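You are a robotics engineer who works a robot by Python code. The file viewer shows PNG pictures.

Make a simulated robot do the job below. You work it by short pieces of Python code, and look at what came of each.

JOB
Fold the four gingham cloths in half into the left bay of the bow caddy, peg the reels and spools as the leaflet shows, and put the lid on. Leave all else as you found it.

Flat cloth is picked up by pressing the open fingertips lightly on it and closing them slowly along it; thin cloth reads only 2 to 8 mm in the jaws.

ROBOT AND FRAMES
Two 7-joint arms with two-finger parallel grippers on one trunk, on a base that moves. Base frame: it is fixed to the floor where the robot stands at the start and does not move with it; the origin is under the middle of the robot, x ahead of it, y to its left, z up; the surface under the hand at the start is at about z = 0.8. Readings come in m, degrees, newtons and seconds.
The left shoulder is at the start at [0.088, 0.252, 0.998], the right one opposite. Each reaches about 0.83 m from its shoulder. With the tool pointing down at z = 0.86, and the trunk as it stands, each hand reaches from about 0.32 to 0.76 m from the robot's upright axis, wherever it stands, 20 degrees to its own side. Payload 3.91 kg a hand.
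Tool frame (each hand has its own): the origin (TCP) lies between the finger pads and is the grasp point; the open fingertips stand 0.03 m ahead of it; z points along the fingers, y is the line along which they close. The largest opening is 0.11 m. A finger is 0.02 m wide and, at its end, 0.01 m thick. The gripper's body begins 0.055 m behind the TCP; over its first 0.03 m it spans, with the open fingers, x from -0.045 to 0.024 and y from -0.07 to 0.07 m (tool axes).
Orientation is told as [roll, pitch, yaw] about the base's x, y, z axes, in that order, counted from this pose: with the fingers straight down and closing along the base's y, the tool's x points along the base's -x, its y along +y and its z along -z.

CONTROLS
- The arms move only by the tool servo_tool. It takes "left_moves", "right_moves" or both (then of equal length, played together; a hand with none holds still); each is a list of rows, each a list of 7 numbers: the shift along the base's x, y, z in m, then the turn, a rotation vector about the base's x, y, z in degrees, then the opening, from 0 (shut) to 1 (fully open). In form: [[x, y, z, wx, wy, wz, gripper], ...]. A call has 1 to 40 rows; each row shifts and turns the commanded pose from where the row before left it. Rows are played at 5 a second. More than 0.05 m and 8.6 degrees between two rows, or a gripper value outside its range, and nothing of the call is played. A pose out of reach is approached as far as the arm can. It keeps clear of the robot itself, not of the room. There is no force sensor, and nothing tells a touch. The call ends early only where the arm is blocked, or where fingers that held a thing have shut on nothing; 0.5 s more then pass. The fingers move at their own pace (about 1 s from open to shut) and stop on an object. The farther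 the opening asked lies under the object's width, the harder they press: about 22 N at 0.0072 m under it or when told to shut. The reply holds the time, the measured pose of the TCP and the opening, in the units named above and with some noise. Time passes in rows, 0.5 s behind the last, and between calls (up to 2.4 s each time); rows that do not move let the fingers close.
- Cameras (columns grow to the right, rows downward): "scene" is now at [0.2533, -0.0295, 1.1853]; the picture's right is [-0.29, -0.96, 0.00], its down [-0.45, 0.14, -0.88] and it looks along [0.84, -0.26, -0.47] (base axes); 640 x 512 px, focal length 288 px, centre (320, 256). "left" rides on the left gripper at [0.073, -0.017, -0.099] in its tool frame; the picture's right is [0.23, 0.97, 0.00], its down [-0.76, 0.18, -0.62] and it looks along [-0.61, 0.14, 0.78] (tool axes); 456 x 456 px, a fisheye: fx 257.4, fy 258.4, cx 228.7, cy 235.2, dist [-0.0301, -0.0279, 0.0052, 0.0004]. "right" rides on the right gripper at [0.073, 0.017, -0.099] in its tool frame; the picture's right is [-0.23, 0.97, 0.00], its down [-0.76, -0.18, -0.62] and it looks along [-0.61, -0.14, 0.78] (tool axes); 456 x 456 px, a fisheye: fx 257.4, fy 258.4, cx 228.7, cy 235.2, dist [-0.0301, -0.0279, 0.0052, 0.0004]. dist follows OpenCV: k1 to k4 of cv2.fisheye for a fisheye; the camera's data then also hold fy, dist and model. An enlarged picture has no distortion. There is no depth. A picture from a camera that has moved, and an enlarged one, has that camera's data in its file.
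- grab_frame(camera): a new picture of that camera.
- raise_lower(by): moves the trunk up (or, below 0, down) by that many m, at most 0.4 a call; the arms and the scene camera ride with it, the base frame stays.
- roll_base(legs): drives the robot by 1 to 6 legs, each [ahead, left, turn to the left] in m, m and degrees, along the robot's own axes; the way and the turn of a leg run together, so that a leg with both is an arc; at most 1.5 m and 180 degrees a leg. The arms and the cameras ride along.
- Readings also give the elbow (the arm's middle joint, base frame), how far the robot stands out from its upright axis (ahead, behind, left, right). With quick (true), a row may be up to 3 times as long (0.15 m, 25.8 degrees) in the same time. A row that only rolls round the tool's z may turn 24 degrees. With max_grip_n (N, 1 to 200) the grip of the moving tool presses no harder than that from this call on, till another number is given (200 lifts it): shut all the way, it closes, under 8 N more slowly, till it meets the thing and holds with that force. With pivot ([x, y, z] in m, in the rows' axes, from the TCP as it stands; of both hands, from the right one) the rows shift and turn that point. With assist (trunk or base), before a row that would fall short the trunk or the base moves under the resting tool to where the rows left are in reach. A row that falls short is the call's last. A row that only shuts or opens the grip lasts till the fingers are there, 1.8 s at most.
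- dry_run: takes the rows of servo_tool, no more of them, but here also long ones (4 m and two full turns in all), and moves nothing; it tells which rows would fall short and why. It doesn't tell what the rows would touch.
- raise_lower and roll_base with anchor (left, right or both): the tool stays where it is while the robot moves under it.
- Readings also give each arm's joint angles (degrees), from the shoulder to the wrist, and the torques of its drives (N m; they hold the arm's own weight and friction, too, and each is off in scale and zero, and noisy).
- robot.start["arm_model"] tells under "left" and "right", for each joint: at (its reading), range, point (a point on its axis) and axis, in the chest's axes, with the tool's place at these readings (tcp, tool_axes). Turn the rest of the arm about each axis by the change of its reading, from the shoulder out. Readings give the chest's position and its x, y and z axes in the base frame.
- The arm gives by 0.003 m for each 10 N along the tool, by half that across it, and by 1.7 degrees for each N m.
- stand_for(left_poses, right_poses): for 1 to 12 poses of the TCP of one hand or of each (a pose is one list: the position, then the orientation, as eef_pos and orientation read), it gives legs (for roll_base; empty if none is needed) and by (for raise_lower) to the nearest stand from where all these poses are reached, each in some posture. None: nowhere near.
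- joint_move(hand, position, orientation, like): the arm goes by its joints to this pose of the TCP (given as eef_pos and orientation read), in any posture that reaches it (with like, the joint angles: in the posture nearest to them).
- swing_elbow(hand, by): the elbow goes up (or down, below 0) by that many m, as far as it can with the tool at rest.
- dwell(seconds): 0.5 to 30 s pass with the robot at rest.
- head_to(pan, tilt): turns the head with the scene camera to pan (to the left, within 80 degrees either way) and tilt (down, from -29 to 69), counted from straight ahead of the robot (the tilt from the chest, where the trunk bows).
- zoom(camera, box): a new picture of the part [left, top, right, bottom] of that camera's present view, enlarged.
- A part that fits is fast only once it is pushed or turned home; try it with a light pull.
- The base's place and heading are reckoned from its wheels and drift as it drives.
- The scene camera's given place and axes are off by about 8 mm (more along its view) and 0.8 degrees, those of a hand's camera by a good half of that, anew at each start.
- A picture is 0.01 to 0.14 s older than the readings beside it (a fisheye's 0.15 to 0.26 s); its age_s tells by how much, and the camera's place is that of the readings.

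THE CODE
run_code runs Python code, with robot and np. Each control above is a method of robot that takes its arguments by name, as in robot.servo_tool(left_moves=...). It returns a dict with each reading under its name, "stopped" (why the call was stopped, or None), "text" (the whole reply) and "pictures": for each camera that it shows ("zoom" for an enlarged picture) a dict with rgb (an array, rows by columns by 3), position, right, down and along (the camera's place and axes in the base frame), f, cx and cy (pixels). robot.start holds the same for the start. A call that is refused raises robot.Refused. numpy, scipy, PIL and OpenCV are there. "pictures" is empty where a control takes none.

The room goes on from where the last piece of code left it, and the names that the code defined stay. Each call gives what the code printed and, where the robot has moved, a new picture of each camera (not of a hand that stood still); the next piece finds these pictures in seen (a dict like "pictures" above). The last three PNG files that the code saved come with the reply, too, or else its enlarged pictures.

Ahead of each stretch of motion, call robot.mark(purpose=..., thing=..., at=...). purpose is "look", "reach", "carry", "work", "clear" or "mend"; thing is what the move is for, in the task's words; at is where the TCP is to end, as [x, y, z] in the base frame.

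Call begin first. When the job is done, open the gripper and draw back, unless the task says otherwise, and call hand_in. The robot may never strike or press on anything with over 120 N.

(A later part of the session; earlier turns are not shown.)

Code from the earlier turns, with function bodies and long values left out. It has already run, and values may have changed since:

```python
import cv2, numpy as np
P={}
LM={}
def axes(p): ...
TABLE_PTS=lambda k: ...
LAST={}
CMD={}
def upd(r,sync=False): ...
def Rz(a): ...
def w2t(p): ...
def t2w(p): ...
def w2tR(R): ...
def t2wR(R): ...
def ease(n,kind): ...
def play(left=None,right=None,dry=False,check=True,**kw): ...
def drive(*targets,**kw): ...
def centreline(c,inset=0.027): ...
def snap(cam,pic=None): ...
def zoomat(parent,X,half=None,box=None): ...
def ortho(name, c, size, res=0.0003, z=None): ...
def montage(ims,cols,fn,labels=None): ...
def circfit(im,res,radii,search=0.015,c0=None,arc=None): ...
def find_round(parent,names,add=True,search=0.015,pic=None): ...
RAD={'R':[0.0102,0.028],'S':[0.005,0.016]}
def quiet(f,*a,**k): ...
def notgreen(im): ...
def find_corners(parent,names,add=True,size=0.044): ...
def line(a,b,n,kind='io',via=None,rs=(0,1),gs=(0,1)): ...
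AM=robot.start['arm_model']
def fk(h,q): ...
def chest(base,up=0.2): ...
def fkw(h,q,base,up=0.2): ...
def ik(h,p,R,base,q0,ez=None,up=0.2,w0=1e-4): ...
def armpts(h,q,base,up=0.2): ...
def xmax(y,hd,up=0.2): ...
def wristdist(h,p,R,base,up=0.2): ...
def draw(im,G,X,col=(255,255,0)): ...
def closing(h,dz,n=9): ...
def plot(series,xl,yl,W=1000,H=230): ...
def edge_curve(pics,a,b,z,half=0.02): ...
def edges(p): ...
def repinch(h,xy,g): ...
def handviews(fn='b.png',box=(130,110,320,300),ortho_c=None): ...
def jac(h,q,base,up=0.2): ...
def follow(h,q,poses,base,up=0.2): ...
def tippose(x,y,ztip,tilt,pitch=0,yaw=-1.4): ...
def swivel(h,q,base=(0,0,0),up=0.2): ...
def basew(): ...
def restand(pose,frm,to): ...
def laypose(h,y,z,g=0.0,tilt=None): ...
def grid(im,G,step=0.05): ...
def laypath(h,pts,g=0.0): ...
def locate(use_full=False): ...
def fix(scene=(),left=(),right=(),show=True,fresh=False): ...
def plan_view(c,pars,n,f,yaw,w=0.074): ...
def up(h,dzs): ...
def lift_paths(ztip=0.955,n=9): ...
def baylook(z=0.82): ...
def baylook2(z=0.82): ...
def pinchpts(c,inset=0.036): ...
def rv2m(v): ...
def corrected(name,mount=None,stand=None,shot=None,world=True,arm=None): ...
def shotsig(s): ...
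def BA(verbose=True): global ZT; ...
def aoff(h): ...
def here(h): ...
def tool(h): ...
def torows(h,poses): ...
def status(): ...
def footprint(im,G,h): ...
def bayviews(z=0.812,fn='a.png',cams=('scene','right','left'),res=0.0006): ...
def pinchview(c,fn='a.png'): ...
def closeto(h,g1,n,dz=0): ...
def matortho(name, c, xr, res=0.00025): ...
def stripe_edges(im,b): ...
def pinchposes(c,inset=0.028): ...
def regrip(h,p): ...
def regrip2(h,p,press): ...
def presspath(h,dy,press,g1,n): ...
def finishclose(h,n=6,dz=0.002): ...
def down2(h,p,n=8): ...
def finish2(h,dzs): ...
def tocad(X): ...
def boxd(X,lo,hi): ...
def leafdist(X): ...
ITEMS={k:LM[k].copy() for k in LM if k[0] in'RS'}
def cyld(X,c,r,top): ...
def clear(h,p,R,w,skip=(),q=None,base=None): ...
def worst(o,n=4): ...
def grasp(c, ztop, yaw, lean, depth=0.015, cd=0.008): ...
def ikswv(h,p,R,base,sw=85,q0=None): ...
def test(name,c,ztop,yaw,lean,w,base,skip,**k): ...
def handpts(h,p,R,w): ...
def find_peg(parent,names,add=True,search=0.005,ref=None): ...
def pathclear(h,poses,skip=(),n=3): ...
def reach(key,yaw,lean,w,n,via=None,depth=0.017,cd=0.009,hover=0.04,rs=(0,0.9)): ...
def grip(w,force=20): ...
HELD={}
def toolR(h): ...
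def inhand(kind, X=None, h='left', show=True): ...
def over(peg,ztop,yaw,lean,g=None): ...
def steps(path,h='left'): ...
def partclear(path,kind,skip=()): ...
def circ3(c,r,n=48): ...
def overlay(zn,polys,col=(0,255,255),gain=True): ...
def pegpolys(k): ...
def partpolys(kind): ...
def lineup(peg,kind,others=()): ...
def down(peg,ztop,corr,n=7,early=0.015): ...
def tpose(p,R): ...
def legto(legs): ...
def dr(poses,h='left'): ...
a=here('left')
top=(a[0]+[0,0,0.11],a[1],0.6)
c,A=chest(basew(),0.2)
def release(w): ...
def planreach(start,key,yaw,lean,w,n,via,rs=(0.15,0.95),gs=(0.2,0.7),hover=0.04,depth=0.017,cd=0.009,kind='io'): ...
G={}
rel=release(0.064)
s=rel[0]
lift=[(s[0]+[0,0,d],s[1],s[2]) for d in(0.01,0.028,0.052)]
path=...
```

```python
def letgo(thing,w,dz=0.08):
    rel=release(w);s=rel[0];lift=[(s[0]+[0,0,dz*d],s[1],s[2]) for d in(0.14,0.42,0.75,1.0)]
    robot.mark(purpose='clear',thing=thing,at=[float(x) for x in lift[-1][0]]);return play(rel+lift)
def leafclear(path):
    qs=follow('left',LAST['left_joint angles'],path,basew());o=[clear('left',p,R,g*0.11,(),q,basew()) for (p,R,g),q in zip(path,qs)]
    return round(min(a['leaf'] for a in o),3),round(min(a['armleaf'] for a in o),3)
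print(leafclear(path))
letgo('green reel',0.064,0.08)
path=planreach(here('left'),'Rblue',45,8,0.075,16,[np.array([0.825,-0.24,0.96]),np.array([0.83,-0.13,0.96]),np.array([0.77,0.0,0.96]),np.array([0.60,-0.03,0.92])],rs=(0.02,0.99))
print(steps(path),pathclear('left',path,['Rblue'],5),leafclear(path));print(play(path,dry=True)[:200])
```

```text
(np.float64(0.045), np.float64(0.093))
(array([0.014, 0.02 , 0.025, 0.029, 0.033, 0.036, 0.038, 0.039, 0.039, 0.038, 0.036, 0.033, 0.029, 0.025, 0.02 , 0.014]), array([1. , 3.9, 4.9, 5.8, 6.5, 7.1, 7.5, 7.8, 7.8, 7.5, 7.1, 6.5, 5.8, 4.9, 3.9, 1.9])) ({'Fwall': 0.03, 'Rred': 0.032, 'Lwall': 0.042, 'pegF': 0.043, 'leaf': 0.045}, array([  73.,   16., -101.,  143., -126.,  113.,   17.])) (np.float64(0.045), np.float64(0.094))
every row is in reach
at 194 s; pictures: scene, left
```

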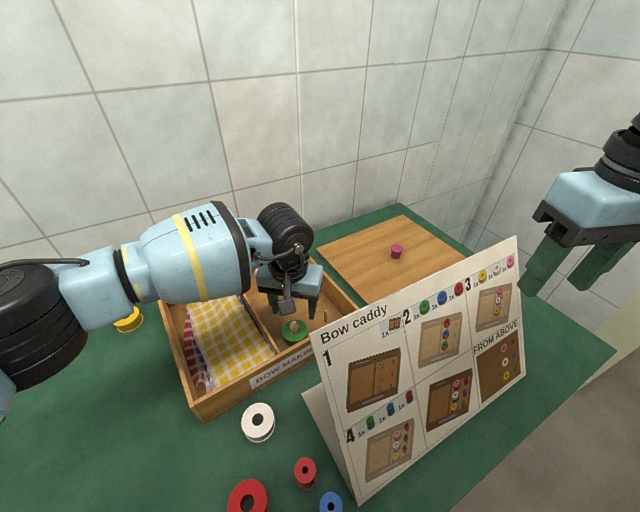

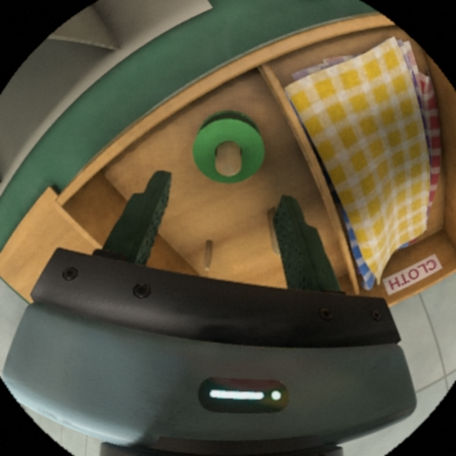

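```python
par=snap('left');I,L=find_peg(par,['pegF','thinM'],add=False)
ITEMS['RgreenP']=np.r_[LM['pegF'][:2],0.833]
robot.mark(purpose='reach',thing='blue reel',at=[float(x) for x in G['p']])
r=play(path);status()
def look(key,show=True):
    par=snap('left');kind=key[0];X=ITEMS[key];zn=zoomat(par,X,half=(60 if kind=='R' else 50));res=0.0002
    im,_=ortho(zn,X,0.09 if kind=='R' else 0.06,res);r,c,rad,sc=circfit(im,res,RAD[kind],0.01)
    Y=np.array(X)+[(im.shape[0]//2-r)*res,(im.shape[1]//2-c)*res,0];cam=corrected(zn)['position'];Ys=cam+(Y-cam)*RAD[kind][1]/rad[1]
    print(key,'seen',np.round(Y,4),'off',np.round(Y-X,4),'rad',rad,'by scale',np.round(Ys,4),'score',round(sc,2));im=im.copy()
    for x in rad: cv2.circle(im,(int(c*16),int(r*16)),int(x/res*16),(255,255,0),1,cv2.LINE_AA,4)
    if show: montage([im],1,'ih.png')
    return Y,Ys
Y,Ys=look('Rblue')
```

```text
409left pegF off [-0.0017 -0.0013] 62
409left thinM off [-0.0007 -0.002 ] 92
left w [ 0.53   -0.0191  0.876 ] ori [0.0, -7.8, 45.0] err [ 0.0005 -0.0004  0.0005] wid 0.0744 elbow [0.7923 0.086  1.0749] 
   q [89.1, 11.3, -111.6, 142.0, -118.8, 98.0, 25.5] tq [10.71, -1.33, 6.47, 4.5, 0.14, -0.05, 0.04]
right w [ 0.5281 -0.4515  1.1648] ori [0.2, 0.1, -26.0] err [ 0.0008 -0.0002  0.    ] wid 0.0542 elbow [ 0.2586 -0.5882  1.2839] 
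   q [145.4, 68.6, -100.4, 125.7, 114.4, -101.0, 58.2] tq [11.98, -6.15, 9.02, -4.28, -0.13, 0.05, 0.09]
t 197.6 base [  0.35   -0.02  -26.086] chest z 1.2075
Rblue seen [ 0.5295 -0.0122  0.8228] off [-0.0021  0.0043  0.    ] rad [0.0104 0.0283] by scale [ 0.529  -0.013   0.8243] score 5.33
at 198 s; pictures: scene, left, ih.png
```

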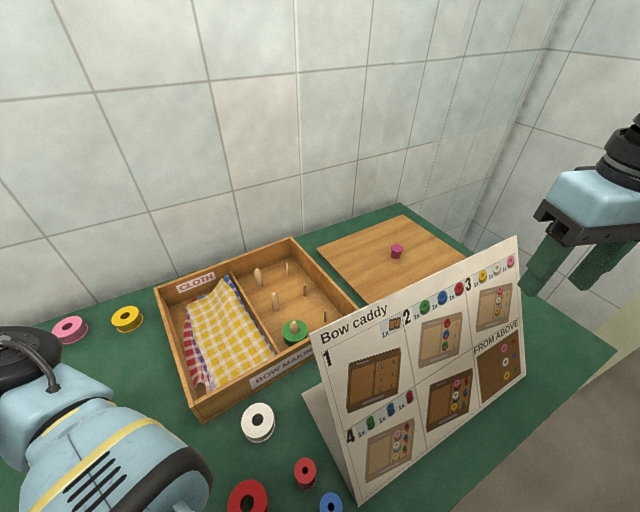

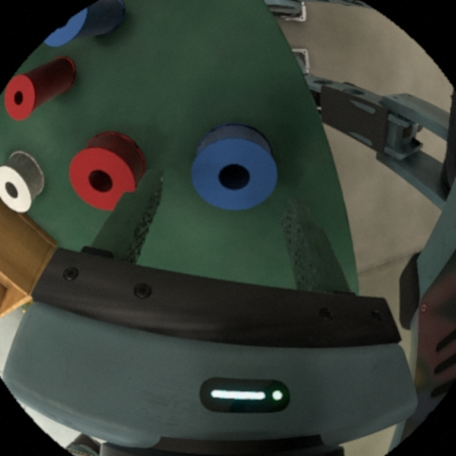

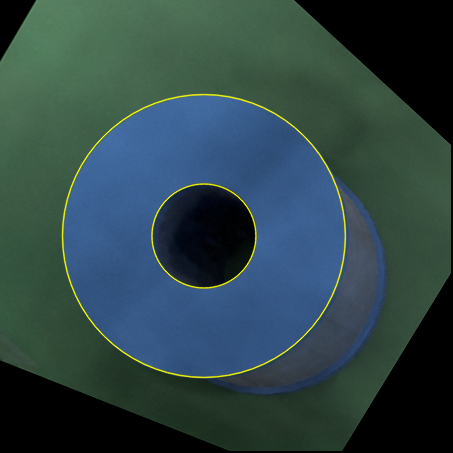

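```python
def take(Y,w,force=20,n=4):
    p,R=grasp(Y,Y[2],G['yaw'],G['lean'],G['depth'],G['cd']);a=here('left');out=[]
    for s in ease(n,'io'):
        u=min(1,s*2.2);out.append((np.r_[a[0][:2]+(p[:2]-a[0][:2])*u,a[0][2]+(p[2]-a[0][2])*s],R,a[2]))
    out+=[(p,R,a[2]),(p,R,max(0,(w-0.012)/0.11))]
    print(pathclear('left',out[:-1],[G['key']],3))
    r=play(out,max_grip_n=force);print('width',LAST['left_width'],'err',np.array(LAST['left_eef_pos'])-CMD['left'][0])
    HELD['off'],par=inhand(G['key'][0],Y);HELD['key']=G['key'];del ITEMS[G['key']];return par
take(np.array([0.5292,-0.0128,0.8238]),0.056)
```

```text
({'table': 0.01, 'Rred': 0.022, 'Sblue': 0.076}, array([  86.,   12., -118.,  139., -126.,   95.,   24.]))
width 0.0536 err [ 0.0008  0.0002 -0.0001]
centre [ 0.5304 -0.0116  0.8238] moved [0.0012 0.0012 0.    ] rad [0.0104 0.0283] by scale [ 0.5299 -0.0122  0.8247] score 4.75
off [ 0.0023  0.0005 -0.013 ]
at 200 s; pictures: scene, left, ih.png
```

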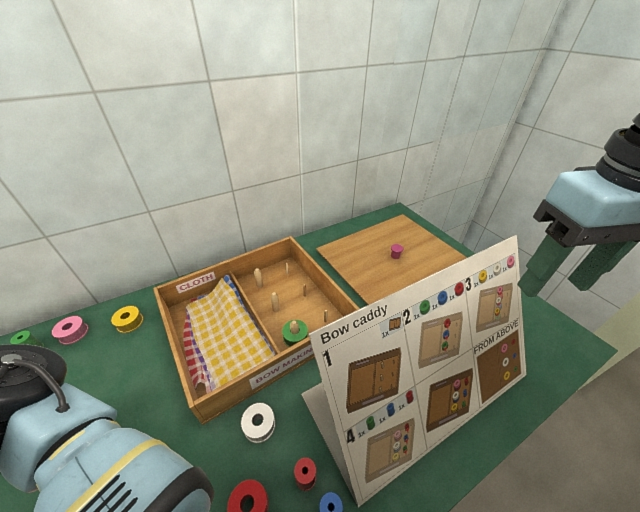

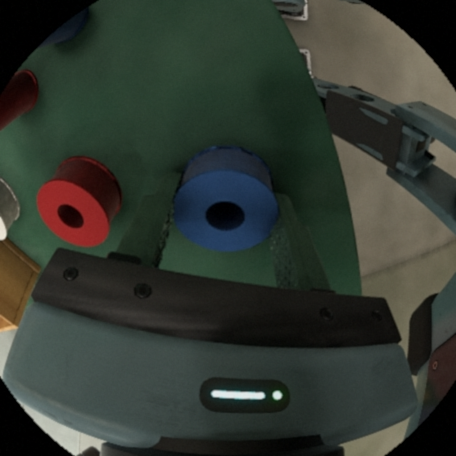

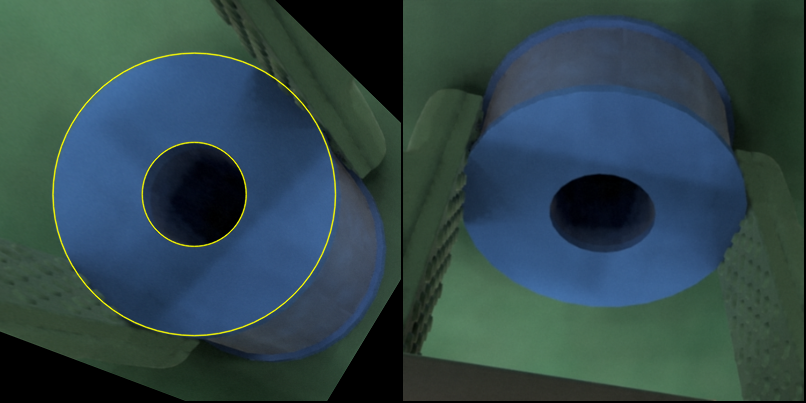

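```python
def inhand(kind,X=None,h='left',show=True):
    if X is None: X=tool(h)+toolR(h).apply(HELD['off'])
    par=snap(h);zn=zoomat(par,X,half=(70 if kind=='R' else 55));res=0.0002
    im,_=ortho(zn,X,0.08 if kind=='R' else 0.05,res);r,c,rad,sc=circfit(im,res,RAD[kind],0.006)
    Y=np.array(X)+[(im.shape[0]//2-r)*res,(im.shape[1]//2-c)*res,0]
    cam=corrected(zn)['position'];Ys=cam+(Y-cam)*RAD[kind][1]/rad[1]
    print('centre',np.round(Y,4),'rad',rad,'by scale',np.round(Ys,4),'score',round(sc,2))
    im=im.copy()
    for x in rad: cv2.circle(im,(int(c*16),int(r*16)),int(x/res*16),(255,255,0),1,cv2.LINE_AA,4)
    if show: montage([im,cv2.resize(P[zn]['rgb'],im.shape[:2])],2,'ih.png')
    off=toolR(h).inv().apply(Ys-tool(h));print('off',np.round(off,4));return off,par
HELD['off'],par=inhand('R',show=False)
CORR=np.array([-0.002,-0.002,0])
a=here('left');b=over('pegM',0.865+0.03+0.027,-50,8);b=(b[0]+CORR,)+b[1:]
path=line(a,b,19,'io',via=[a[0]+[0,-0.005,0.075],np.array([0.58,-0.04,0.94]),np.array([0.76,0.0,0.98]),np.array([0.88,-0.1,0.98]),b[0]+[0,0.02,0.04]],rs=(0.06,0.97))
print(np.round([p[0] for p in path],3));print(steps(path))
print(pathclear('left',path,[],5),leafclear(path));print(partclear(path,'R'))
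print(play(path,dry=True)[:400])
```

```text
centre [ 0.5304 -0.0115  0.8238] rad [0.0104 0.0283] by scale [ 0.5299 -0.0123  0.8248] score 4.88
off [ 0.0016  0.0003 -0.0119]
[[ 0.528 -0.016  0.851]
 [ 0.533 -0.018  0.869]
 [ 0.545 -0.021  0.888]
 [ 0.565 -0.024  0.906]
 [ 0.592 -0.027  0.921]
 [ 0.623 -0.031  0.933]
 [ 0.657 -0.038  0.944]
 [ 0.693 -0.047  0.952]
 [ 0.73  -0.06   0.959]
 [ 0.766 -0.077  0.965]
 [ 0.799 -0.098  0.968]
 [ 0.828 -0.122  0.97 ]
 [ 0.853 -0.148  0.969]
 [ 0.873 -0.176  0.967]
 [ 0.889 -0.202  0.964]
 [ 0.9   -0.226  0.959]
 [ 0.907 -0.247  0.952]
 [ 0.911 -0.264  0.944]
 [ 0.912 -0.273  0.934]]
(array([0.014, 0.019, 0.023, 0.027, 0.031, 0.034, 0.036, 0.038, 0.039, 0.04 , 0.039, 0.038, 0.036, 0.034, 0.031, 0.027, 0.023, 0.019, 0.014]), array([0. , 0. , 4.1, 5. , 5.7, 6.3, 6.7, 7.1, 7.3, 7.4, 7.3, 7.1, 6.7, 6.3, 5.7, 5. , 4.3, 3. , 0. ]))
({'table': 0.024, 'Rred': 0.037, 'pegM': 0.039, 'Lwall': 0.056, 'Fwall': 0.056}, array([ 117.,   -1., -125.,   55.,  -65.,   60., -155.])) (np.float64(0.088), np.float64(0.118))
{'pegM': 0.03, 'Rred': 0.038, 'Fwall': 0.043, 'Lwall': 0.043}
every row is in reach
at 200 s; pictures: scene, 811_zoom.png
```

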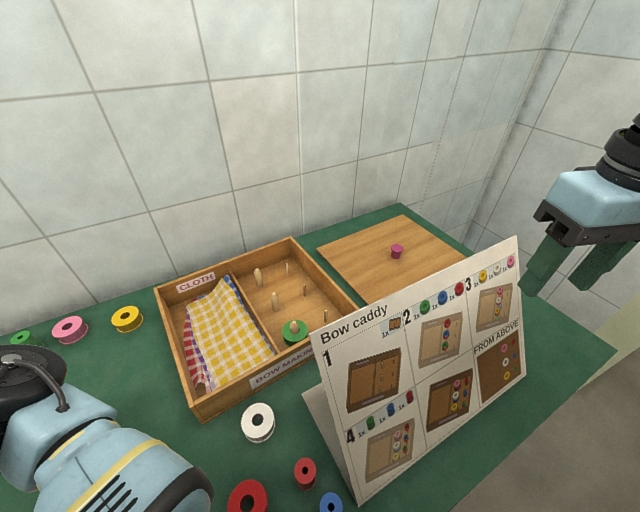

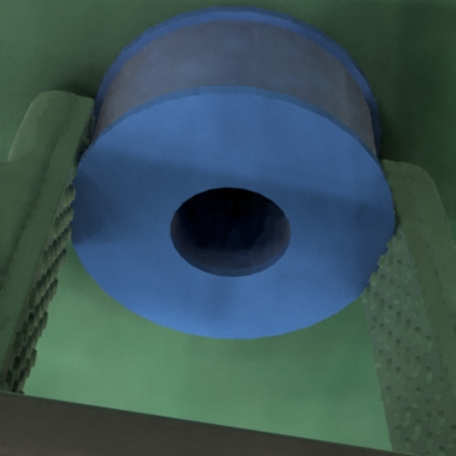

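```python
robot.mark(purpose='carry',thing='blue reel',at=[float(x) for x in over('pegM',0.833,-50,8)[0]])
r=play(path);status()
par,sp=lineup('pegM','R',['thinM','thinF'])
I,L=find_peg(par,['thinF','thinM','thinB','pegF'],add=False);montage(I,4,'m.png',L)
```

```text
left w [ 0.9124 -0.274   0.9338] ori [0.1, -8.0, -50.0] err [ 0.0006 -0.0007  0.0002] wid 0.0536 elbow [0.7934 0.0301 1.1692] 
   q [104.6, 3.0, -97.3, 52.8, -93.1, 74.0, -153.0] tq [22.25, 0.0, 8.31, 0.3, 0.1, -0.33, 0.06]
right w [ 0.5281 -0.4518  1.1646] ori [0.2, 0.1, -26.0] err [ 0.0008 -0.0005 -0.0002] wid 0.0542 elbow [ 0.2586 -0.5882  1.2839] 
   q [145.4, 68.6, -100.5, 125.7, 114.4, -101.0, 58.2] tq [12.63, -6.07, 9.41, -4.44, -0.02, 0.0, 0.1]
t 203.7 base [  0.35   -0.02  -26.086] chest z 1.2076
centre [ 0.9147 -0.2758  0.9222] rad [0.0103 0.028 ] by scale [ 0.9147 -0.2758  0.9222] score 5.12
off [ 0.0012  0.0006 -0.0119]
slip [-0.0004  0.0003  0.0001]
418left thinF off [-0.0022 -0.0026] 166
418left thinM off [0.0044 0.0016] 8
418left thinB off [-0.0028 -0.0029] 207
418left pegF off [-0.0025 -0.0034] 130
at 204 s; pictures: scene, left, lu.png, m.png
```

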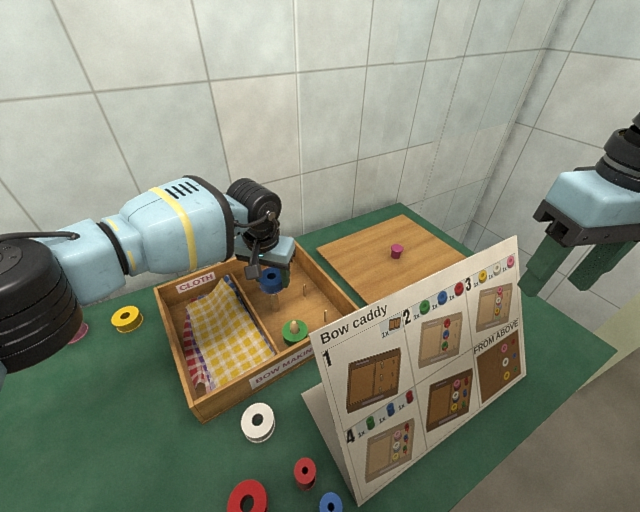

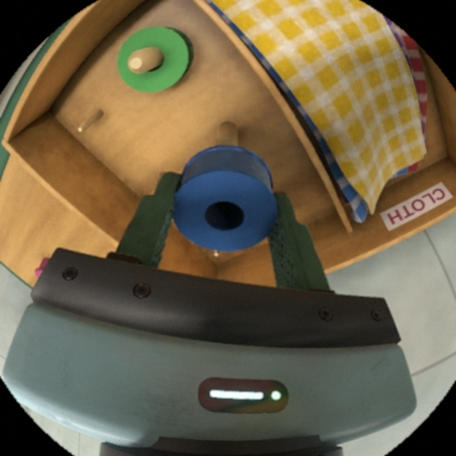

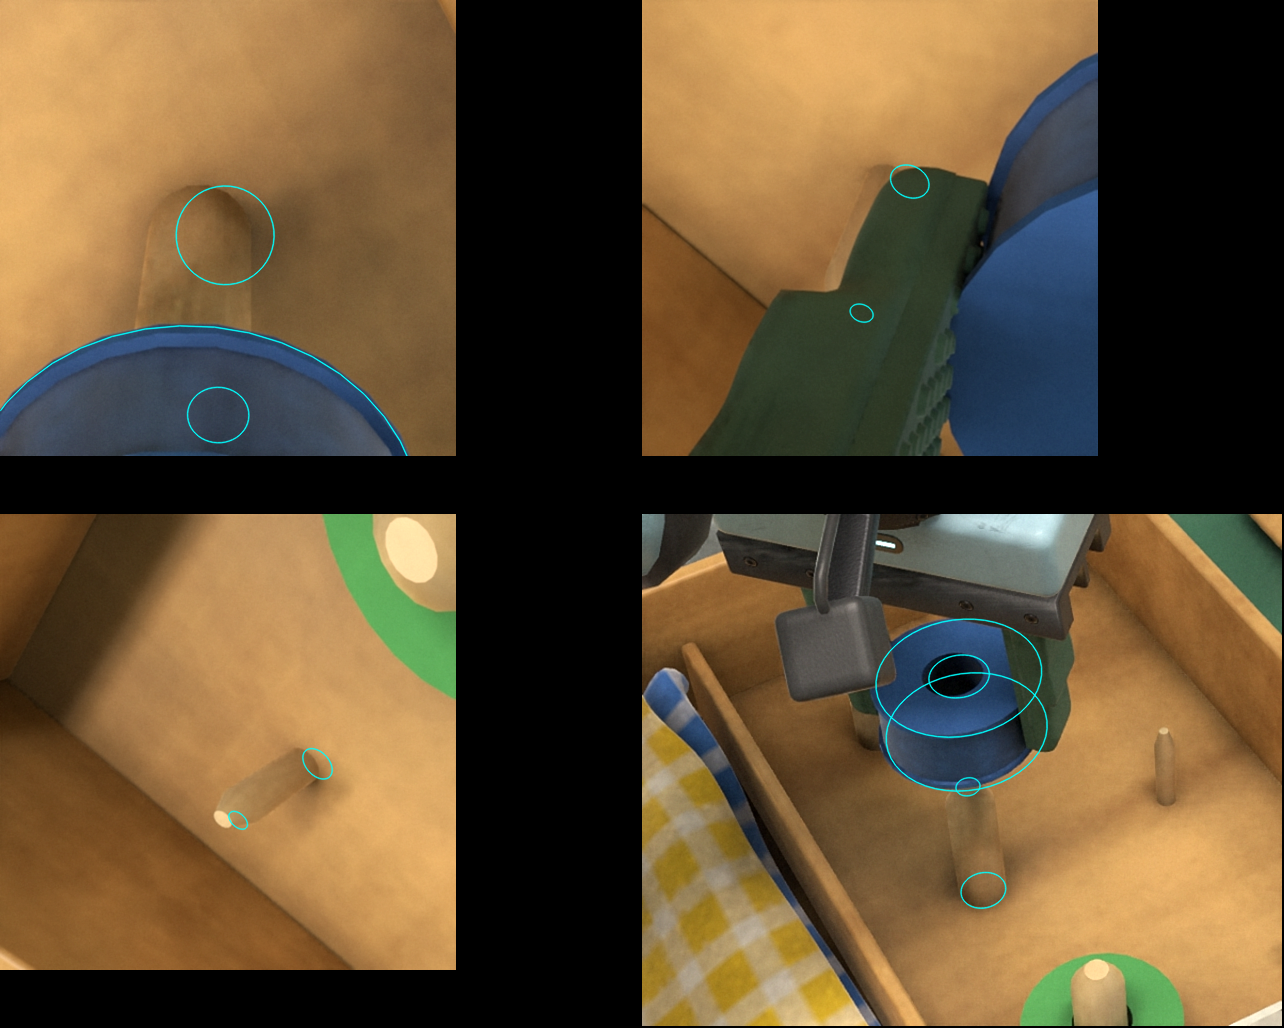

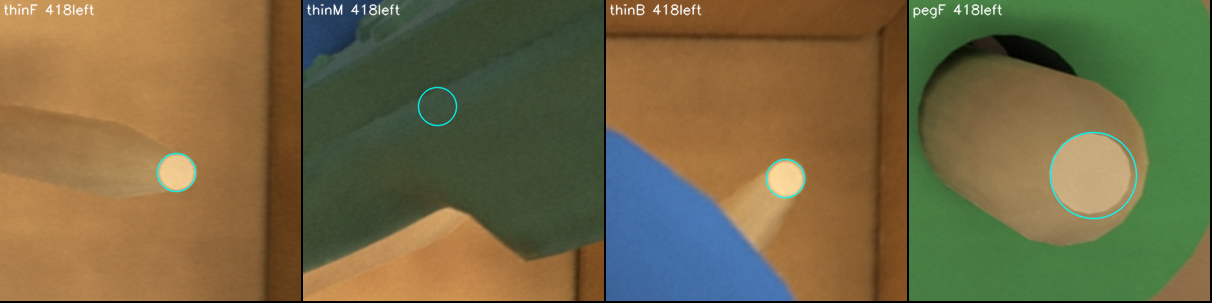

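```python
path=down('pegM',0.8335,(-0.0027,-0.003),8);print(pathclear('left',path,['pegM'],3))
r=play(path);status()
```

```text
({'floor': 0.009, 'table': 0.018, 'div': 0.02}, array([  96.,   -0., -100.,   45.,  -96.,   66., -156.]))
left w [ 0.912  -0.2746  0.8455] ori [0.0, -8.0, -49.9] err [0.0009 0.0002 0.0004] wid 0.0536 elbow [0.7724 0.0117 1.119 ] 
   q [96.1, -1.5, -99.5, 42.3, -95.6, 66.6, -157.4] tq [23.07, -1.46, 6.63, 1.53, 0.11, -0.4, 0.14]
right w [ 0.5282 -0.4517  1.1646] ori [0.2, 0.1, -26.0] err [ 0.0009 -0.0004 -0.0002] wid 0.0542 elbow [ 0.2586 -0.5882  1.2839] 
   q [145.4, 68.6, -100.5, 125.7, 114.4, -100.9, 58.2] tq [12.79, -6.63, 9.55, -4.48, 0.0, -0.06, 0.14]
t 205.6 base [  0.35   -0.02  -26.086] chest z 1.2076
at 206 s; pictures: scene, left
```

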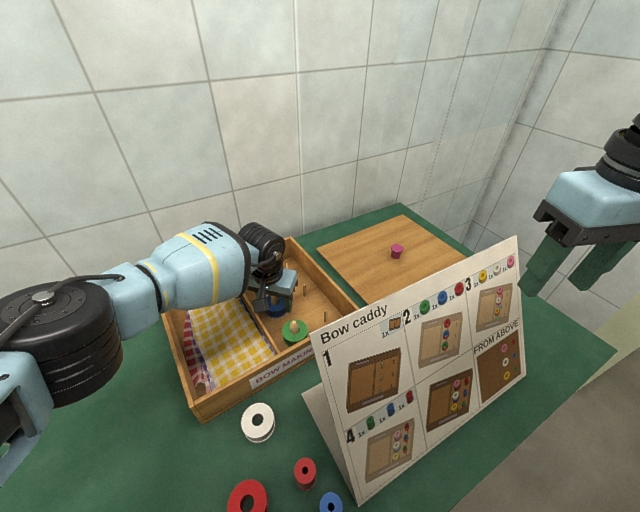

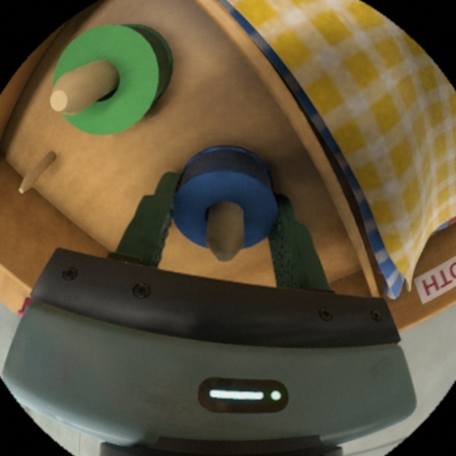

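```python
ITEMS['RblueP']=np.r_[LM['pegM'][:2],0.833]
def ev(base,key,ztop,yaw,lean,w,skip,hov=0.05,depth=0.017,cd=0.009,dz=0.0):
    p,R=grasp(LM[key],ztop,yaw,lean,depth,cd);o=[]
    for h_ in(0,hov):
        pp=p+[0,0,h_-dz];q,e=ikswv('left',pp,R,base,q0=[97,10,-110,100,-110,75,-80]);o.append((q,e,wristdist('left',pp,R,base)))
    c=clear('left',p,R,w,skip,None,base);c['armleaf']=leafdist(armpts('left',o[0][0],base)[:24]+[0,0,dz])-0.062
    for k in('table','floor'): c.pop(k)
    print(f'{key} yaw {yaw} lean {lean} d',np.round([o[0][2],o[1][2]],3),'e',np.round([o[0][1],o[1][1]],3),np.round(o[0][0]),worst(c,3))
for B_ in[(0.33,-0.16,-26)]:
  print(B_,xmax(B_[1],B_[2]))
  for dz in(0,0.055):
    print('dz',dz)
    ev(B_,'pegB',0.833,-45,8,0.064,['pegB'],0.09,dz=dz)
    ev(B_,'Ryellow',0.823,5,8,0.072,['Ryellow'],dz=dz)
    ev(B_,'Rpink',0.823,15,16,0.072,['Rpink'],dz=dz)
    ev(B_,'Sgreen',0.846,20,16,0.05,['Sgreen'],depth=0.022,cd=0.011,dz=dz)
    for yaw in(-135,-45,45): ev(B_,'Rwhite',0.823,yaw,4,0.07,['Rwhite','Rred'],dz=dz)
    ev(B_,'thinF',0.856,-42,16,0.044,['thinF'],0.07,depth=0.022,cd=0.011,dz=dz)
    ev(B_,'thinM',0.856,-42,8,0.044,['thinM'],0.07,depth=0.022,cd=0.011,dz=dz)
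    ev(B_,'thinB',0.856,-38,18,0.044,['thinB'],0.07,depth=0.022,cd=0.011,dz=dz)
    for yaw in(-135,-120,-60,-45,-20,0,20,45): ev(B_,'Sblue',0.846,yaw,6,0.044,['Sblue','Rred','Rwhite'],0.035,depth=0.022,cd=0.011,dz=dz)
    for yaw in(-135,-120,-105,-90): ev(B_,'Sred',0.846,yaw,18,0.046,['Sblue','Sred','Rred','Rwhite'],0.035,depth=0.022,cd=0.011,dz=dz)
```

```text
(0.33, -0.16, -26) 0.3330705520219579
dz 0
pegB yaw -45 lean 8 d [0.615 0.597] e [0. 0.] [  96.   17.  -97.   45.  -93.   66. -170.] {'div': 0.007, 'Bwall': 0.013, 'pile': 0.017}
Ryellow yaw 5 lean 8 d [0.601 0.588] e [0. 0.] [  89.   48.  -87.   52.  -99.   66. -143.] {'Lwall': 0.01, 'Bwall': 0.012, 'Rpink': 0.042}
Rpink yaw 15 lean 16 d [0.619 0.606] e [0. 0.] [  86.   52.  -82.   42. -101.   59. -146.] {'Sgreen': 0.003, 'Ryellow': 0.041, 'Lwall': 0.113}
Sgreen yaw 20 lean 16 d [0.625 0.613] e [0. 0.] [  86.   56.  -80.   38.  -99.   60. -150.] {'Rpink': 0.007, 'Ryellow': 0.106, 'Lwall': 0.18}
Rwhite yaw -135 lean 4 d [0.339 0.316] e [0.029 0.034] [ 123.   29. -147.  131. -126.   45. -172.] {'Fwall': 0.008, 'pile': 0.029, 'Lwall': 0.037}
Rwhite yaw -45 lean 4 d [0.325 0.301] e [0. 0.] [  92.   50. -107.  130. -123.   73. -112.] {'Fwall': 0.013, 'Lwall': 0.028, 'pile': 0.033}
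Rwhite yaw 45 lean 4 d [0.336 0.313] e [0. 0.] [  93.   46. -108.  128. -120.   78.  -21.] {'Fwall': 0.012, 'leaf': 0.019, 'armleaf': 0.026}
thinF yaw -42 lean 16 d [0.495 0.477] e [0. 0.] [  99.   19. -103.   90. -115.   66. -117.] {'Rwall': 0.009, 'Fwall': 0.013, 'RgreenP': 0.027}
thinM yaw -42 lean 8 d [0.583 0.569] e [0. 0.] [  99.   12.  -99.   60.  -98.   68. -145.] {'Rwall': 0.008, 'RblueP': 0.026, 'pegM': 0.038}
thinB yaw -38 lean 18 d [0.622 0.608] e [0. 0.] [  97.    8.  -98.   40.  -98.   58. -156.] {'Rwall': 0.009, 'Bwall': 0.022, 'pegB': 0.032}
Sblue yaw -135 lean 6 d [0.263 0.243] e [0.   0.01] [  98.   24. -121.  143. -127.   72. -163.] {'leaf': 0.004, 'Sred': 0.017, 'armleaf': 0.046}
Sblue yaw -120 lean 6 d [0.259 0.239] e [0.    0.013] [  98.   24. -122.  143. -130.   73. -147.] {'leaf': 0.002, 'Sred': 0.008, 'armleaf': 0.05}
Sblue yaw -60 lean 6 d [0.254 0.234] e [0.002 0.018] [  98.   18. -124.  144. -133.   79.  -80.] {'Sred': 0.006, 'leaf': 0.022, 'armleaf': 0.055}
Sblue yaw -45 lean 6 d [0.256 0.236] e [0.    0.016] [  98.   17. -124.  144. -132.   81.  -64.] {'Sred': 0.01, 'leaf': 0.015, 'armleaf': 0.054}
Sblue yaw -20 lean 6 d [0.261 0.241] e [0.    0.011] [  99.   15. -123.  143. -130.   83.  -38.] {'leaf': 0.007, 'Sred': 0.023, 'armleaf': 0.049}
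Sblue yaw 0 lean 6 d [0.267 0.248] e [0.    0.006] [  99.   13. -123.  142. -127.   84.  -18.] {'leaf': 0.005, 'Sred': 0.031, 'armleaf': 0.044}
Sblue yaw 20 lean 6 d [0.273 0.254] e [0.    0.001] [  99.   13. -122.  141. -124.   84.    1.] {'leaf': 0.003, 'Sred': 0.029, 'armleaf': 0.038}
Sblue yaw 45 lean 6 d [0.28  0.262] e [0. 0.] [  99.   13. -121.  139. -120.   83.   23.] {'leaf': 0.003, 'Sred': 0.018, 'armleaf': 0.033}
Sred yaw -135 lean 18 d [0.281 0.262] e [0.001 0.001] [ 118.   32. -141.  139. -127.   38. -172.] {'leaf': 0.019, 'armleaf': 0.041, 'Fwall': 0.084}
Sred yaw -120 lean 18 d [0.268 0.248] e [0.    0.006] [  93.   47. -115.  142. -130.   60. -172.] {'leaf': 0.028, 'armleaf': 0.053, 'Fwall': 0.086}
Sred yaw -105 lean 18 d [0.256 0.235] e [0.    0.017] [  93.   47. -117.  144. -138.   62. -151.] {'leaf': 0.032, 'armleaf': 0.062, 'Fwall': 0.09}
Sred yaw -90 lean 18 d [0.247 0.224] e [0.008 0.026] [  93.   44. -119.  144. -143.   65. -132.] {'leaf': 0.032, 'armleaf': 0.06, 'Fwall': 0.1}
dz 0.055
pegB yaw -45 lean 8 d [0.632 0.606] e [0.005 0.   ] [  92.   13.  -99.   37.  -92.   59. -172.] {'div': 0.007, 'Bwall': 0.013, 'pile': 0.017}
Ryellow yaw 5 lean 8 d [0.619 0.602] e [0. 0.] [  84.   42.  -84.   42.  -99.   61. -147.] {'Lwall': 0.01, 'Bwall': 0.012, 'Rpink': 0.042}
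Rpink yaw 15 lean 16 d [0.638 0.621] e [0. 0.] [  81.   43.  -80.   25.  -98.   53. -155.] {'Sgreen': 0.003, 'Ryellow': 0.041, 'Lwall': 0.113}
Sgreen yaw 20 lean 16 d [0.641 0.626] e [0. 0.] [  82.   46.  -78.   19.  -94.   54. -161.] {'Rpink': 0.007, 'Ryellow': 0.106, 'Lwall': 0.18}
Rwhite yaw -135 lean 4 d [0.371 0.342] e [0.026 0.029] [ 114.   29. -147.  124. -132.   43. -172.] {'Fwall': 0.008, 'pile': 0.029, 'Lwall': 0.037}
Rwhite yaw -45 lean 4 d [0.357 0.328] e [0. 0.] [  84.   48. -108.  123. -130.   69. -113.] {'Fwall': 0.013, 'Lwall': 0.028, 'pile': 0.033}
Rwhite yaw 45 lean 4 d [0.368 0.339] e [0. 0.] [  86.   44. -109.  121. -126.   74.  -22.] {'Fwall': 0.012, 'leaf': 0.019, 'armleaf': 0.026}
thinF yaw -42 lean 16 d [0.515 0.49 ] e [0. 0.] [  94.   17. -105.   84. -119.   61. -117.] {'Rwall': 0.009, 'Fwall': 0.013, 'RgreenP': 0.027}
thinM yaw -42 lean 8 d [0.6  0.58] e [0. 0.] [  94.    9. -101.   53. -100.   63. -148.] {'Rwall': 0.008, 'RblueP': 0.026, 'pegM': 0.038}
thinB yaw -38 lean 18 d [0.638 0.618] e [0. 0.] [  92.    1.  -99.   25.  -95.   52. -164.] {'Rwall': 0.009, 'Bwall': 0.022, 'pegB': 0.032}
Sblue yaw -135 lean 6 d [0.299 0.275] e [0. 0.] [  93.   23. -127.  135. -135.   68. -165.] {'leaf': 0.004, 'Sred': 0.017, 'armleaf': 0.047}
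Sblue yaw -120 lean 6 d [0.296 0.272] e [0. 0.] [  93.   23. -127.  136. -137.   69. -148.] {'leaf': 0.002, 'Sred': 0.008, 'armleaf': 0.052}
Sblue yaw -60 lean 6 d [0.291 0.267] e [0. 0.] [  93.   18. -130.  137. -141.   75.  -81.] {'Sred': 0.006, 'leaf': 0.022, 'armleaf': 0.06}
Sblue yaw -45 lean 6 d [0.293 0.268] e [0. 0.] [  93.   16. -130.  137. -140.   77.  -65.] {'Sred': 0.01, 'leaf': 0.015, 'armleaf': 0.058}
Sblue yaw -20 lean 6 d [0.297 0.274] e [0. 0.] [  94.   14. -130.  136. -138.   79.  -39.] {'leaf': 0.007, 'Sred': 0.023, 'armleaf': 0.053}
Sblue yaw 0 lean 6 d [0.302 0.279] e [0. 0.] [  94.   13. -129.  135. -135.   80.  -20.] {'leaf': 0.005, 'Sred': 0.031, 'armleaf': 0.048}
Sblue yaw 20 lean 6 d [0.308 0.285] e [0. 0.] [  94.   12. -128.  134. -131.   80.   -1.] {'leaf': 0.003, 'Sred': 0.029, 'armleaf': 0.042}
Sblue yaw 45 lean 6 d [0.314 0.292] e [0. 0.] [  94.   12. -127.  132. -128.   79.   22.] {'leaf': 0.003, 'Sred': 0.018, 'armleaf': 0.037}
Sred yaw -135 lean 18 d [0.317 0.293] e [0.001 0.001] [ 108.   31. -141.  132. -134.   37. -172.] {'leaf': 0.019, 'armleaf': 0.041, 'Fwall': 0.084}
Sred yaw -120 lean 18 d [0.305 0.281] e [0. 0.] [  88.   45. -119.  134. -137.   54. -172.] {'leaf': 0.028, 'armleaf': 0.053, 'Fwall': 0.086}
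Sred yaw -105 lean 18 d [0.295 0.27 ] e [0. 0.] [  86.   45. -120.  136. -146.   58. -152.] {'leaf': 0.032, 'armleaf': 0.062, 'Fwall': 0.09}
Sred yaw -90 lean 18 d [0.287 0.261] e [0. 0.] [  86.   43. -123.  138. -153.   62. -131.] {'leaf': 0.032, 'armleaf': 0.069, 'Fwall': 0.1}
at 206 s; pictures: none, as the robot has not moved
```

```python
E_=(0.337,-0.105,-26);print(xmax(E_[1],E_[2]))
sp_=dict(depth=0.022,cd=0.011)
for yaw in(-45,-50,-55): ev(E_,'pegB',0.833,yaw,12,0.064,['pegB'],0.09)
for yaw in(5,15,25): ev(E_,'Ryellow',0.823,yaw,6,0.072,['Ryellow'])
for yaw in(25,35,50,65): ev(E_,'Rpink',0.823,yaw,12,0.070,['Rpink','Ryellow'])
for yaw in(10,20): ev(E_,'Sgreen',0.846,yaw,12,0.05,['Sgreen','Rpink'],**sp_)
for yaw in(-45,-30,-15,0,20): ev(E_,'Rwhite',0.823,yaw,0,0.07,['Rwhite','Rred'])
ev(E_,'pegM',0.86,-45,0,0.064,['pegM','RblueP'],0.07)
for yaw in(-42,-50): ev(E_,'thinF',0.856,yaw,12,0.042,['thinF'],0.07,**sp_)
for yaw in(-42,-50): ev(E_,'thinM',0.856,yaw,14,0.042,['thinM'],0.07,**sp_)
for yaw in(-42,-50): ev(E_,'thinB',0.856,yaw,26,0.042,['thinB'],0.07,**sp_)
for yaw in(-60,-50,-40,-30): ev(E_,'Sblue',0.846,yaw,14,0.044,['Sblue','Rred','Rwhite'],0.035,**sp_)
for yaw in(-120,-105,-90,-60,-45): ev(E_,'Sred',0.846,yaw,26,0.046,['Sblue','Sred','Rred','Rwhite'],0.035,**sp_)
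for yaw in(-60,-45,-30): ev(basew(),'Rred',0.823,yaw,12,0.075,['Rred'],0.04)
```

```text
0.33791055202195786
pegB yaw -45 lean 12 d [0.625 0.607] e [0. 0.] [  96.    9.  -98.   38.  -93.   62. -169.] {'div': 0.006, 'Bwall': 0.014, 'pile': 0.015}
pegB yaw -50 lean 12 d [0.626 0.608] e [0.004 0.   ] [  97.   10.  -99.   40.  -92.   61. -172.] {'div': 0.008, 'Bwall': 0.011, 'pile': 0.017}
pegB yaw -55 lean 12 d [0.627 0.609] e [0.013 0.005] [  98.   13. -103.   45.  -91.   58. -172.] {'Bwall': 0.009, 'div': 0.011, 'pile': 0.019}
Ryellow yaw 5 lean 6 d [0.605 0.593] e [0. 0.] [  91.   42.  -89.   50.  -97.   68. -139.] {'Lwall': 0.012, 'Bwall': 0.013, 'Rpink': 0.041}
Ryellow yaw 15 lean 6 d [0.606 0.594] e [0. 0.] [  92.   41.  -89.   49.  -98.   69. -129.] {'Lwall': 0.01, 'Bwall': 0.01, 'Rpink': 0.047}
Ryellow yaw 25 lean 6 d [0.608 0.596] e [0. 0.] [  92.   40.  -90.   49.  -98.   70. -119.] {'Lwall': 0.014, 'Bwall': 0.014, 'Rpink': 0.053}
Rpink yaw 25 lean 12 d [0.622 0.61 ] e [0. 0.] [  89.   46.  -85.   40. -101.   64. -132.] {'Sgreen': 0.008, 'Lwall': 0.105, 'Bwall': 0.111}
Rpink yaw 35 lean 12 d [0.626 0.614] e [0. 0.] [  89.   44.  -86.   37. -102.   66. -122.] {'Sgreen': 0.013, 'Lwall': 0.092, 'Bwall': 0.094}
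Rpink yaw 50 lean 12 d [0.633 0.621] e [0. 0.] [  90.   40.  -86.   31. -102.   68. -110.] {'Sgreen': 0.024, 'Lwall': 0.076, 'Bwall': 0.076}
Rpink yaw 65 lean 12 d [0.643 0.63 ] e [0. 0.] [  91.   31.  -87.   14.  -99.   70. -103.] {'Sgreen': 0.034, 'Lwall': 0.069, 'Bwall': 0.069}
Sgreen yaw 10 lean 12 d [0.619 0.608] e [0. 0.] [  88.   54.  -82.   42.  -96.   63. -155.] {'Ryellow': 0.111, 'Lwall': 0.186, 'Bwall': 0.186}
Sgreen yaw 20 lean 12 d [0.62  0.609] e [0. 0.] [  88.   53.  -83.   41.  -98.   64. -144.] {'Ryellow': 0.11, 'Lwall': 0.185, 'Bwall': 0.185}
Rwhite yaw -45 lean 0 d [0.364 0.343] e [0. 0.] [  95.   38. -108.  122. -115.   74. -110.] {'Fwall': 0.012, 'Lwall': 0.028, 'pile': 0.032}
Rwhite yaw -30 lean 0 d [0.364 0.343] e [0. 0.] [  95.   38. -108.  122. -115.   74.  -95.] {'Fwall': 0.013, 'Lwall': 0.029, 'pile': 0.033}
Rwhite yaw -15 lean 0 d [0.364 0.343] e [0. 0.] [  95.   38. -108.  122. -115.   74.  -80.] {'Fwall': 0.013, 'Lwall': 0.023, 'leaf': 0.034}
Rwhite yaw 0 lean 0 d [0.364 0.343] e [0. 0.] [  95.   38. -108.  122. -115.   74.  -65.] {'Fwall': 0.016, 'Lwall': 0.019, 'leaf': 0.034}
Rwhite yaw 20 lean 0 d [0.364 0.343] e [0. 0.] [  95.   38. -108.  122. -115.   74.  -45.] {'Fwall': 0.013, 'leaf': 0.015, 'pile': 0.034}
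pegM yaw -45 lean 0 d [0.587 0.575] e [0. 0.] [ 100.   13.  -99.   59.  -93.   76. -152.] {'div': 0.014, 'pile': 0.023, 'RgreenP': 0.036}
thinF yaw -42 lean 12 d [0.545 0.529] e [0. 0.] [  99.    7. -102.   75. -107.   68. -123.] {'Rwall': 0.009, 'Fwall': 0.016, 'RgreenP': 0.027}
thinF yaw -50 lean 12 d [0.544 0.529] e [0. 0.] [  99.    8. -102.   75. -106.   66. -132.] {'Rwall': 0.012, 'Fwall': 0.014, 'RgreenP': 0.031}
thinM yaw -42 lean 14 d [0.597 0.583] e [0. 0.] [  98.    5. -100.   54. -102.   63. -142.] {'Rwall': 0.01, 'RblueP': 0.028, 'pegM': 0.036}
thinM yaw -50 lean 14 d [0.596 0.582] e [0. 0.] [  98.    6. -100.   55. -100.   62. -151.] {'Rwall': 0.013, 'RblueP': 0.031, 'pegM': 0.039}
thinB yaw -42 lean 26 d [0.628 0.612] e [0. 0.] [  96.    2.  -99.   36. -101.   49. -156.] {'Rwall': 0.01, 'Bwall': 0.02, 'pegB': 0.03}
thinB yaw -50 lean 26 d [0.629 0.614] e [0. 0.] [  96.    3.  -99.   35.  -95.   48. -169.] {'Rwall': 0.011, 'Bwall': 0.018, 'pegB': 0.032}
Sblue yaw -60 lean 14 d [0.278 0.259] e [0. 0.] [  99.   10. -123.  140. -138.   81.  -74.] {'Sred': 0.006, 'leaf': 0.021, 'armleaf': 0.078}
Sblue yaw -50 lean 14 d [0.281 0.262] e [0. 0.] [  99.    7. -123.  139. -136.   83.  -63.] {'Sred': 0.007, 'leaf': 0.017, 'armleaf': 0.075}
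Sblue yaw -40 lean 14 d [0.286 0.267] e [0. 0.] [  99.    5. -123.  138. -134.   85.  -52.] {'Sred': 0.011, 'leaf': 0.012, 'armleaf': 0.07}
Sblue yaw -30 lean 14 d [0.291 0.273] e [0. 0.] [  99.    4. -122.  137. -132.   87.  -42.] {'leaf': 0.008, 'Sred': 0.016, 'armleaf': 0.065}
Sred yaw -120 lean 26 d [0.297 0.277] e [0. 0.] [  94.   41. -115.  136. -129.   50. -170.] {'leaf': 0.039, 'armleaf': 0.074, 'Fwall': 0.081}
Sred yaw -105 lean 26 d [0.28 0.26] e [0. 0.] [  93.   40. -118.  139. -143.   54. -145.] {'leaf': 0.043, 'armleaf': 0.084, 'Fwall': 0.087}
Sred yaw -90 lean 26 d [0.268 0.246] e [0.    0.008] [  94.   36. -121.  142. -153.   61. -122.] {'leaf': 0.04, 'armleaf': 0.091, 'Fwall': 0.099}
Sred yaw -60 lean 26 d [0.261 0.239] e [0.    0.015] [  96.   24. -126.  143. -158.   81.  -81.] {'leaf': 0.029, 'armleaf': 0.096, 'Fwall': 0.111}
Sred yaw -45 lean 26 d [0.268 0.246] e [0.    0.009] [  96.   17. -127.  142. -154.   89.  -62.] {'leaf': 0.023, 'armleaf': 0.093, 'Fwall': 0.12}
Rred yaw -60 lean 12 d [0.296 0.274] e [0. 0.] [  96.   24. -120.  136. -138.   75.  -91.] {'Sred': 0.042, 'Sblue': 0.055, 'Rwhite': 0.06}
Rred yaw -45 lean 12 d [0.298 0.276] e [0. 0.] [  97.   21. -121.  136. -137.   79.  -74.] {'Sred': 0.032, 'Sblue': 0.052, 'Rwhite': 0.071}
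Rred yaw -30 lean 12 d [0.304 0.282] e [0. 0.] [  97.   19. -121.  135. -134.   82.  -58.] {'Sred': 0.023, 'Sblue': 0.051, 'leaf': 0.07}
at 206 s; pictures: none, as the robot has not moved
```

```python
letgo('blue reel',0.063,0.08)
path=planreach(here('left'),'Rred',-50,12,0.075,13,[np.array([0.91,-0.24,0.96]),np.array([0.84,-0.10,0.965]),np.array([0.70,-0.04,0.95]),np.array([0.625,-0.065,0.915])],rs=(0.1,0.9))
pc=pathclear('left',path,['Rred'],5);lc=leafclear(path);print(steps(path),pc,lc)
assert min(pc[0].values())>0.02 and min(lc)>0.03
robot.mark(purpose='reach',thing='red reel',at=[float(x) for x in G['p']])
r=play(path);status();Y,Ys=look('Rred')
```

```text
(array([0.017, 0.024, 0.03 , 0.036, 0.04 , 0.043, 0.043, 0.043, 0.04 , 0.036, 0.03 , 0.024, 0.017]), array([0. , 0. , 0.3, 0.4, 0.5, 0.5, 0.5, 0.5, 0.5, 0.4, 0.3, 0. , 0. ])) ({'Lwall': 0.032, 'Fwall': 0.032, 'Sred': 0.035, 'pegM': 0.045, 'table': 0.048}, array([  96.,   25., -113.,  140., -132.,   84.,  -82.])) (np.float64(0.074), np.float64(0.114))
left w [ 0.6119 -0.0643  0.875 ] ori [0.0, -12.2, -50.1] err [ 0.0008 -0.      0.    ] wid 0.0741 elbow [0.8224 0.1531 1.119 ] 
   q [96.6, 24.2, -112.7, 139.6, -131.4, 83.2, -82.4] tq [12.99, -0.74, 6.76, 4.69, -0.01, -0.07, 0.07]
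right w [ 0.5282 -0.4516  1.1647] ori [0.2, 0.1, -26.0] err [ 0.0009 -0.0003 -0.0001] wid 0.0542 elbow [ 0.2586 -0.5882  1.2839] 
   q [145.4, 68.6, -100.5, 125.7, 114.3, -100.9, 58.2] tq [12.17, -6.12, 9.42, -4.4, -0.04, -0.01, 0.14]
t 210.4 base [  0.35   -0.02  -26.086] chest z 1.2076
Rred seen [ 0.6134 -0.0686  0.8226] off [-0.0007 -0.0008  0.    ] rad [0.0106 0.0286] by scale [ 0.6117 -0.0671  0.8256] score 5.58
at 210 s; pictures: scene, left, ih.png
```

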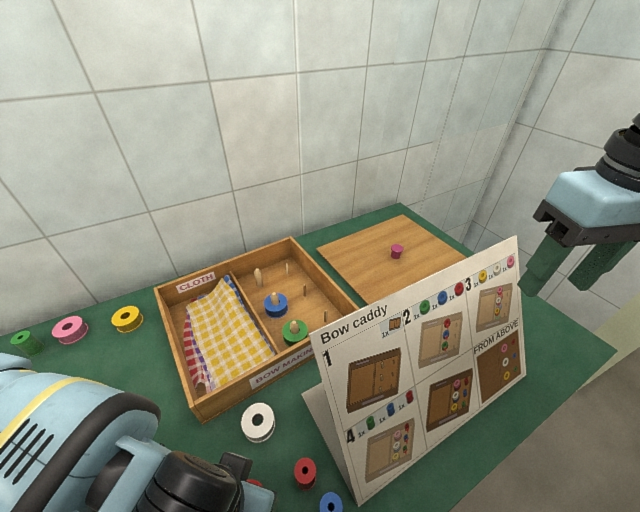

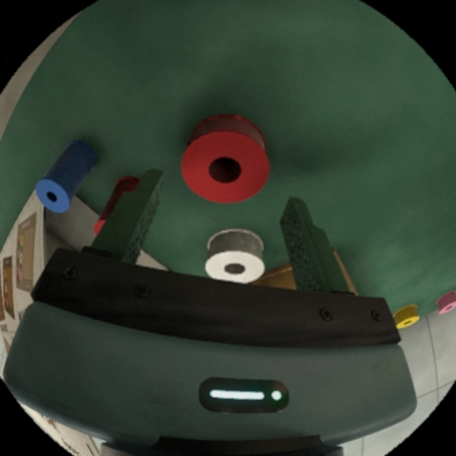

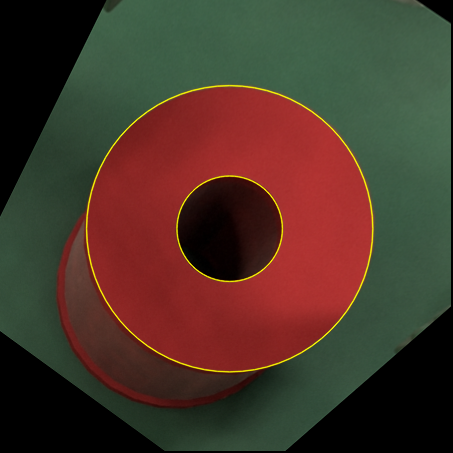

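```python
take(np.array([0.6119,-0.0673,0.8252]),0.056)
E_=(0.336,-0.11,-26.086)
a=here('left');b=over('pegB',0.865+0.035+0.027,-44,12);b=(b[0]+CORR,)+b[1:];b2=restand(b,E_,basew())
path=line(a,b2,16,'io',via=[a[0]+[0.004,-0.005,0.075],np.array([0.68,-0.06,0.96]),np.array([0.85,-0.1,0.975]),b2[0]+[-0.03,0.01,0.015]],rs=(0.1,0.9))
print(np.round([p[0] for p in path],3));print(steps(path))
print(pathclear('left',path,[],5),leafclear(path));print(partclear(path+line(b2,b,5,'lin'),'R'))
print(play(path,dry=True)[:400])
```

```text
({'table': 0.011, 'Sred': 0.035, 'Sblue': 0.052}, array([  93.,   24., -117.,  136., -138.,   81.,  -83.]))
width 0.0542 err [ 0.0007 -0.0001  0.0002]
centre [ 0.6128 -0.0671  0.8252] rad [0.0103 0.028 ] by scale [ 0.6127 -0.0671  0.8253] score 5.25
off [ 0.0016  0.0004 -0.013 ]
[[ 0.611 -0.065  0.852]
 [ 0.617 -0.065  0.872]
 [ 0.631 -0.067  0.893]
 [ 0.654 -0.069  0.912]
 [ 0.684 -0.074  0.928]
 [ 0.719 -0.081  0.94 ]
 [ 0.756 -0.09   0.948]
 [ 0.794 -0.1    0.954]
 [ 0.833 -0.112  0.957]
 [ 0.87  -0.124  0.958]
 [ 0.905 -0.137  0.957]
 [ 0.937 -0.15   0.955]
 [ 0.964 -0.161  0.952]
 [ 0.987 -0.171  0.948]
 [ 1.006 -0.179  0.944]
 [ 1.019 -0.184  0.939]]
(array([0.015, 0.02 , 0.025, 0.03 , 0.034, 0.037, 0.039, 0.04 , 0.04 , 0.039, 0.037, 0.034, 0.03 , 0.025, 0.02 , 0.015]), array([0. , 0. , 0.2, 0.5, 0.5, 0.6, 0.6, 0.6, 0.6, 0.6, 0.6, 0.5, 0.5, 0.2, 0. , 0. ]))
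({'table': 0.025, 'Bwall': 0.036, 'Fwall': 0.036, 'Lwall': 0.039, 'Sred': 0.043}, array([ 106.,   15.,  -98.,   51.,  -91.,   69., -161.])) (np.float64(0.071), np.float64(0.116))
{'Bwall': 0.026, 'Fwall': 0.027, 'Lwall': 0.034, 'pegB': 0.035}
every row is in reach
at 212 s; pictures: scene, left, ih.png
```

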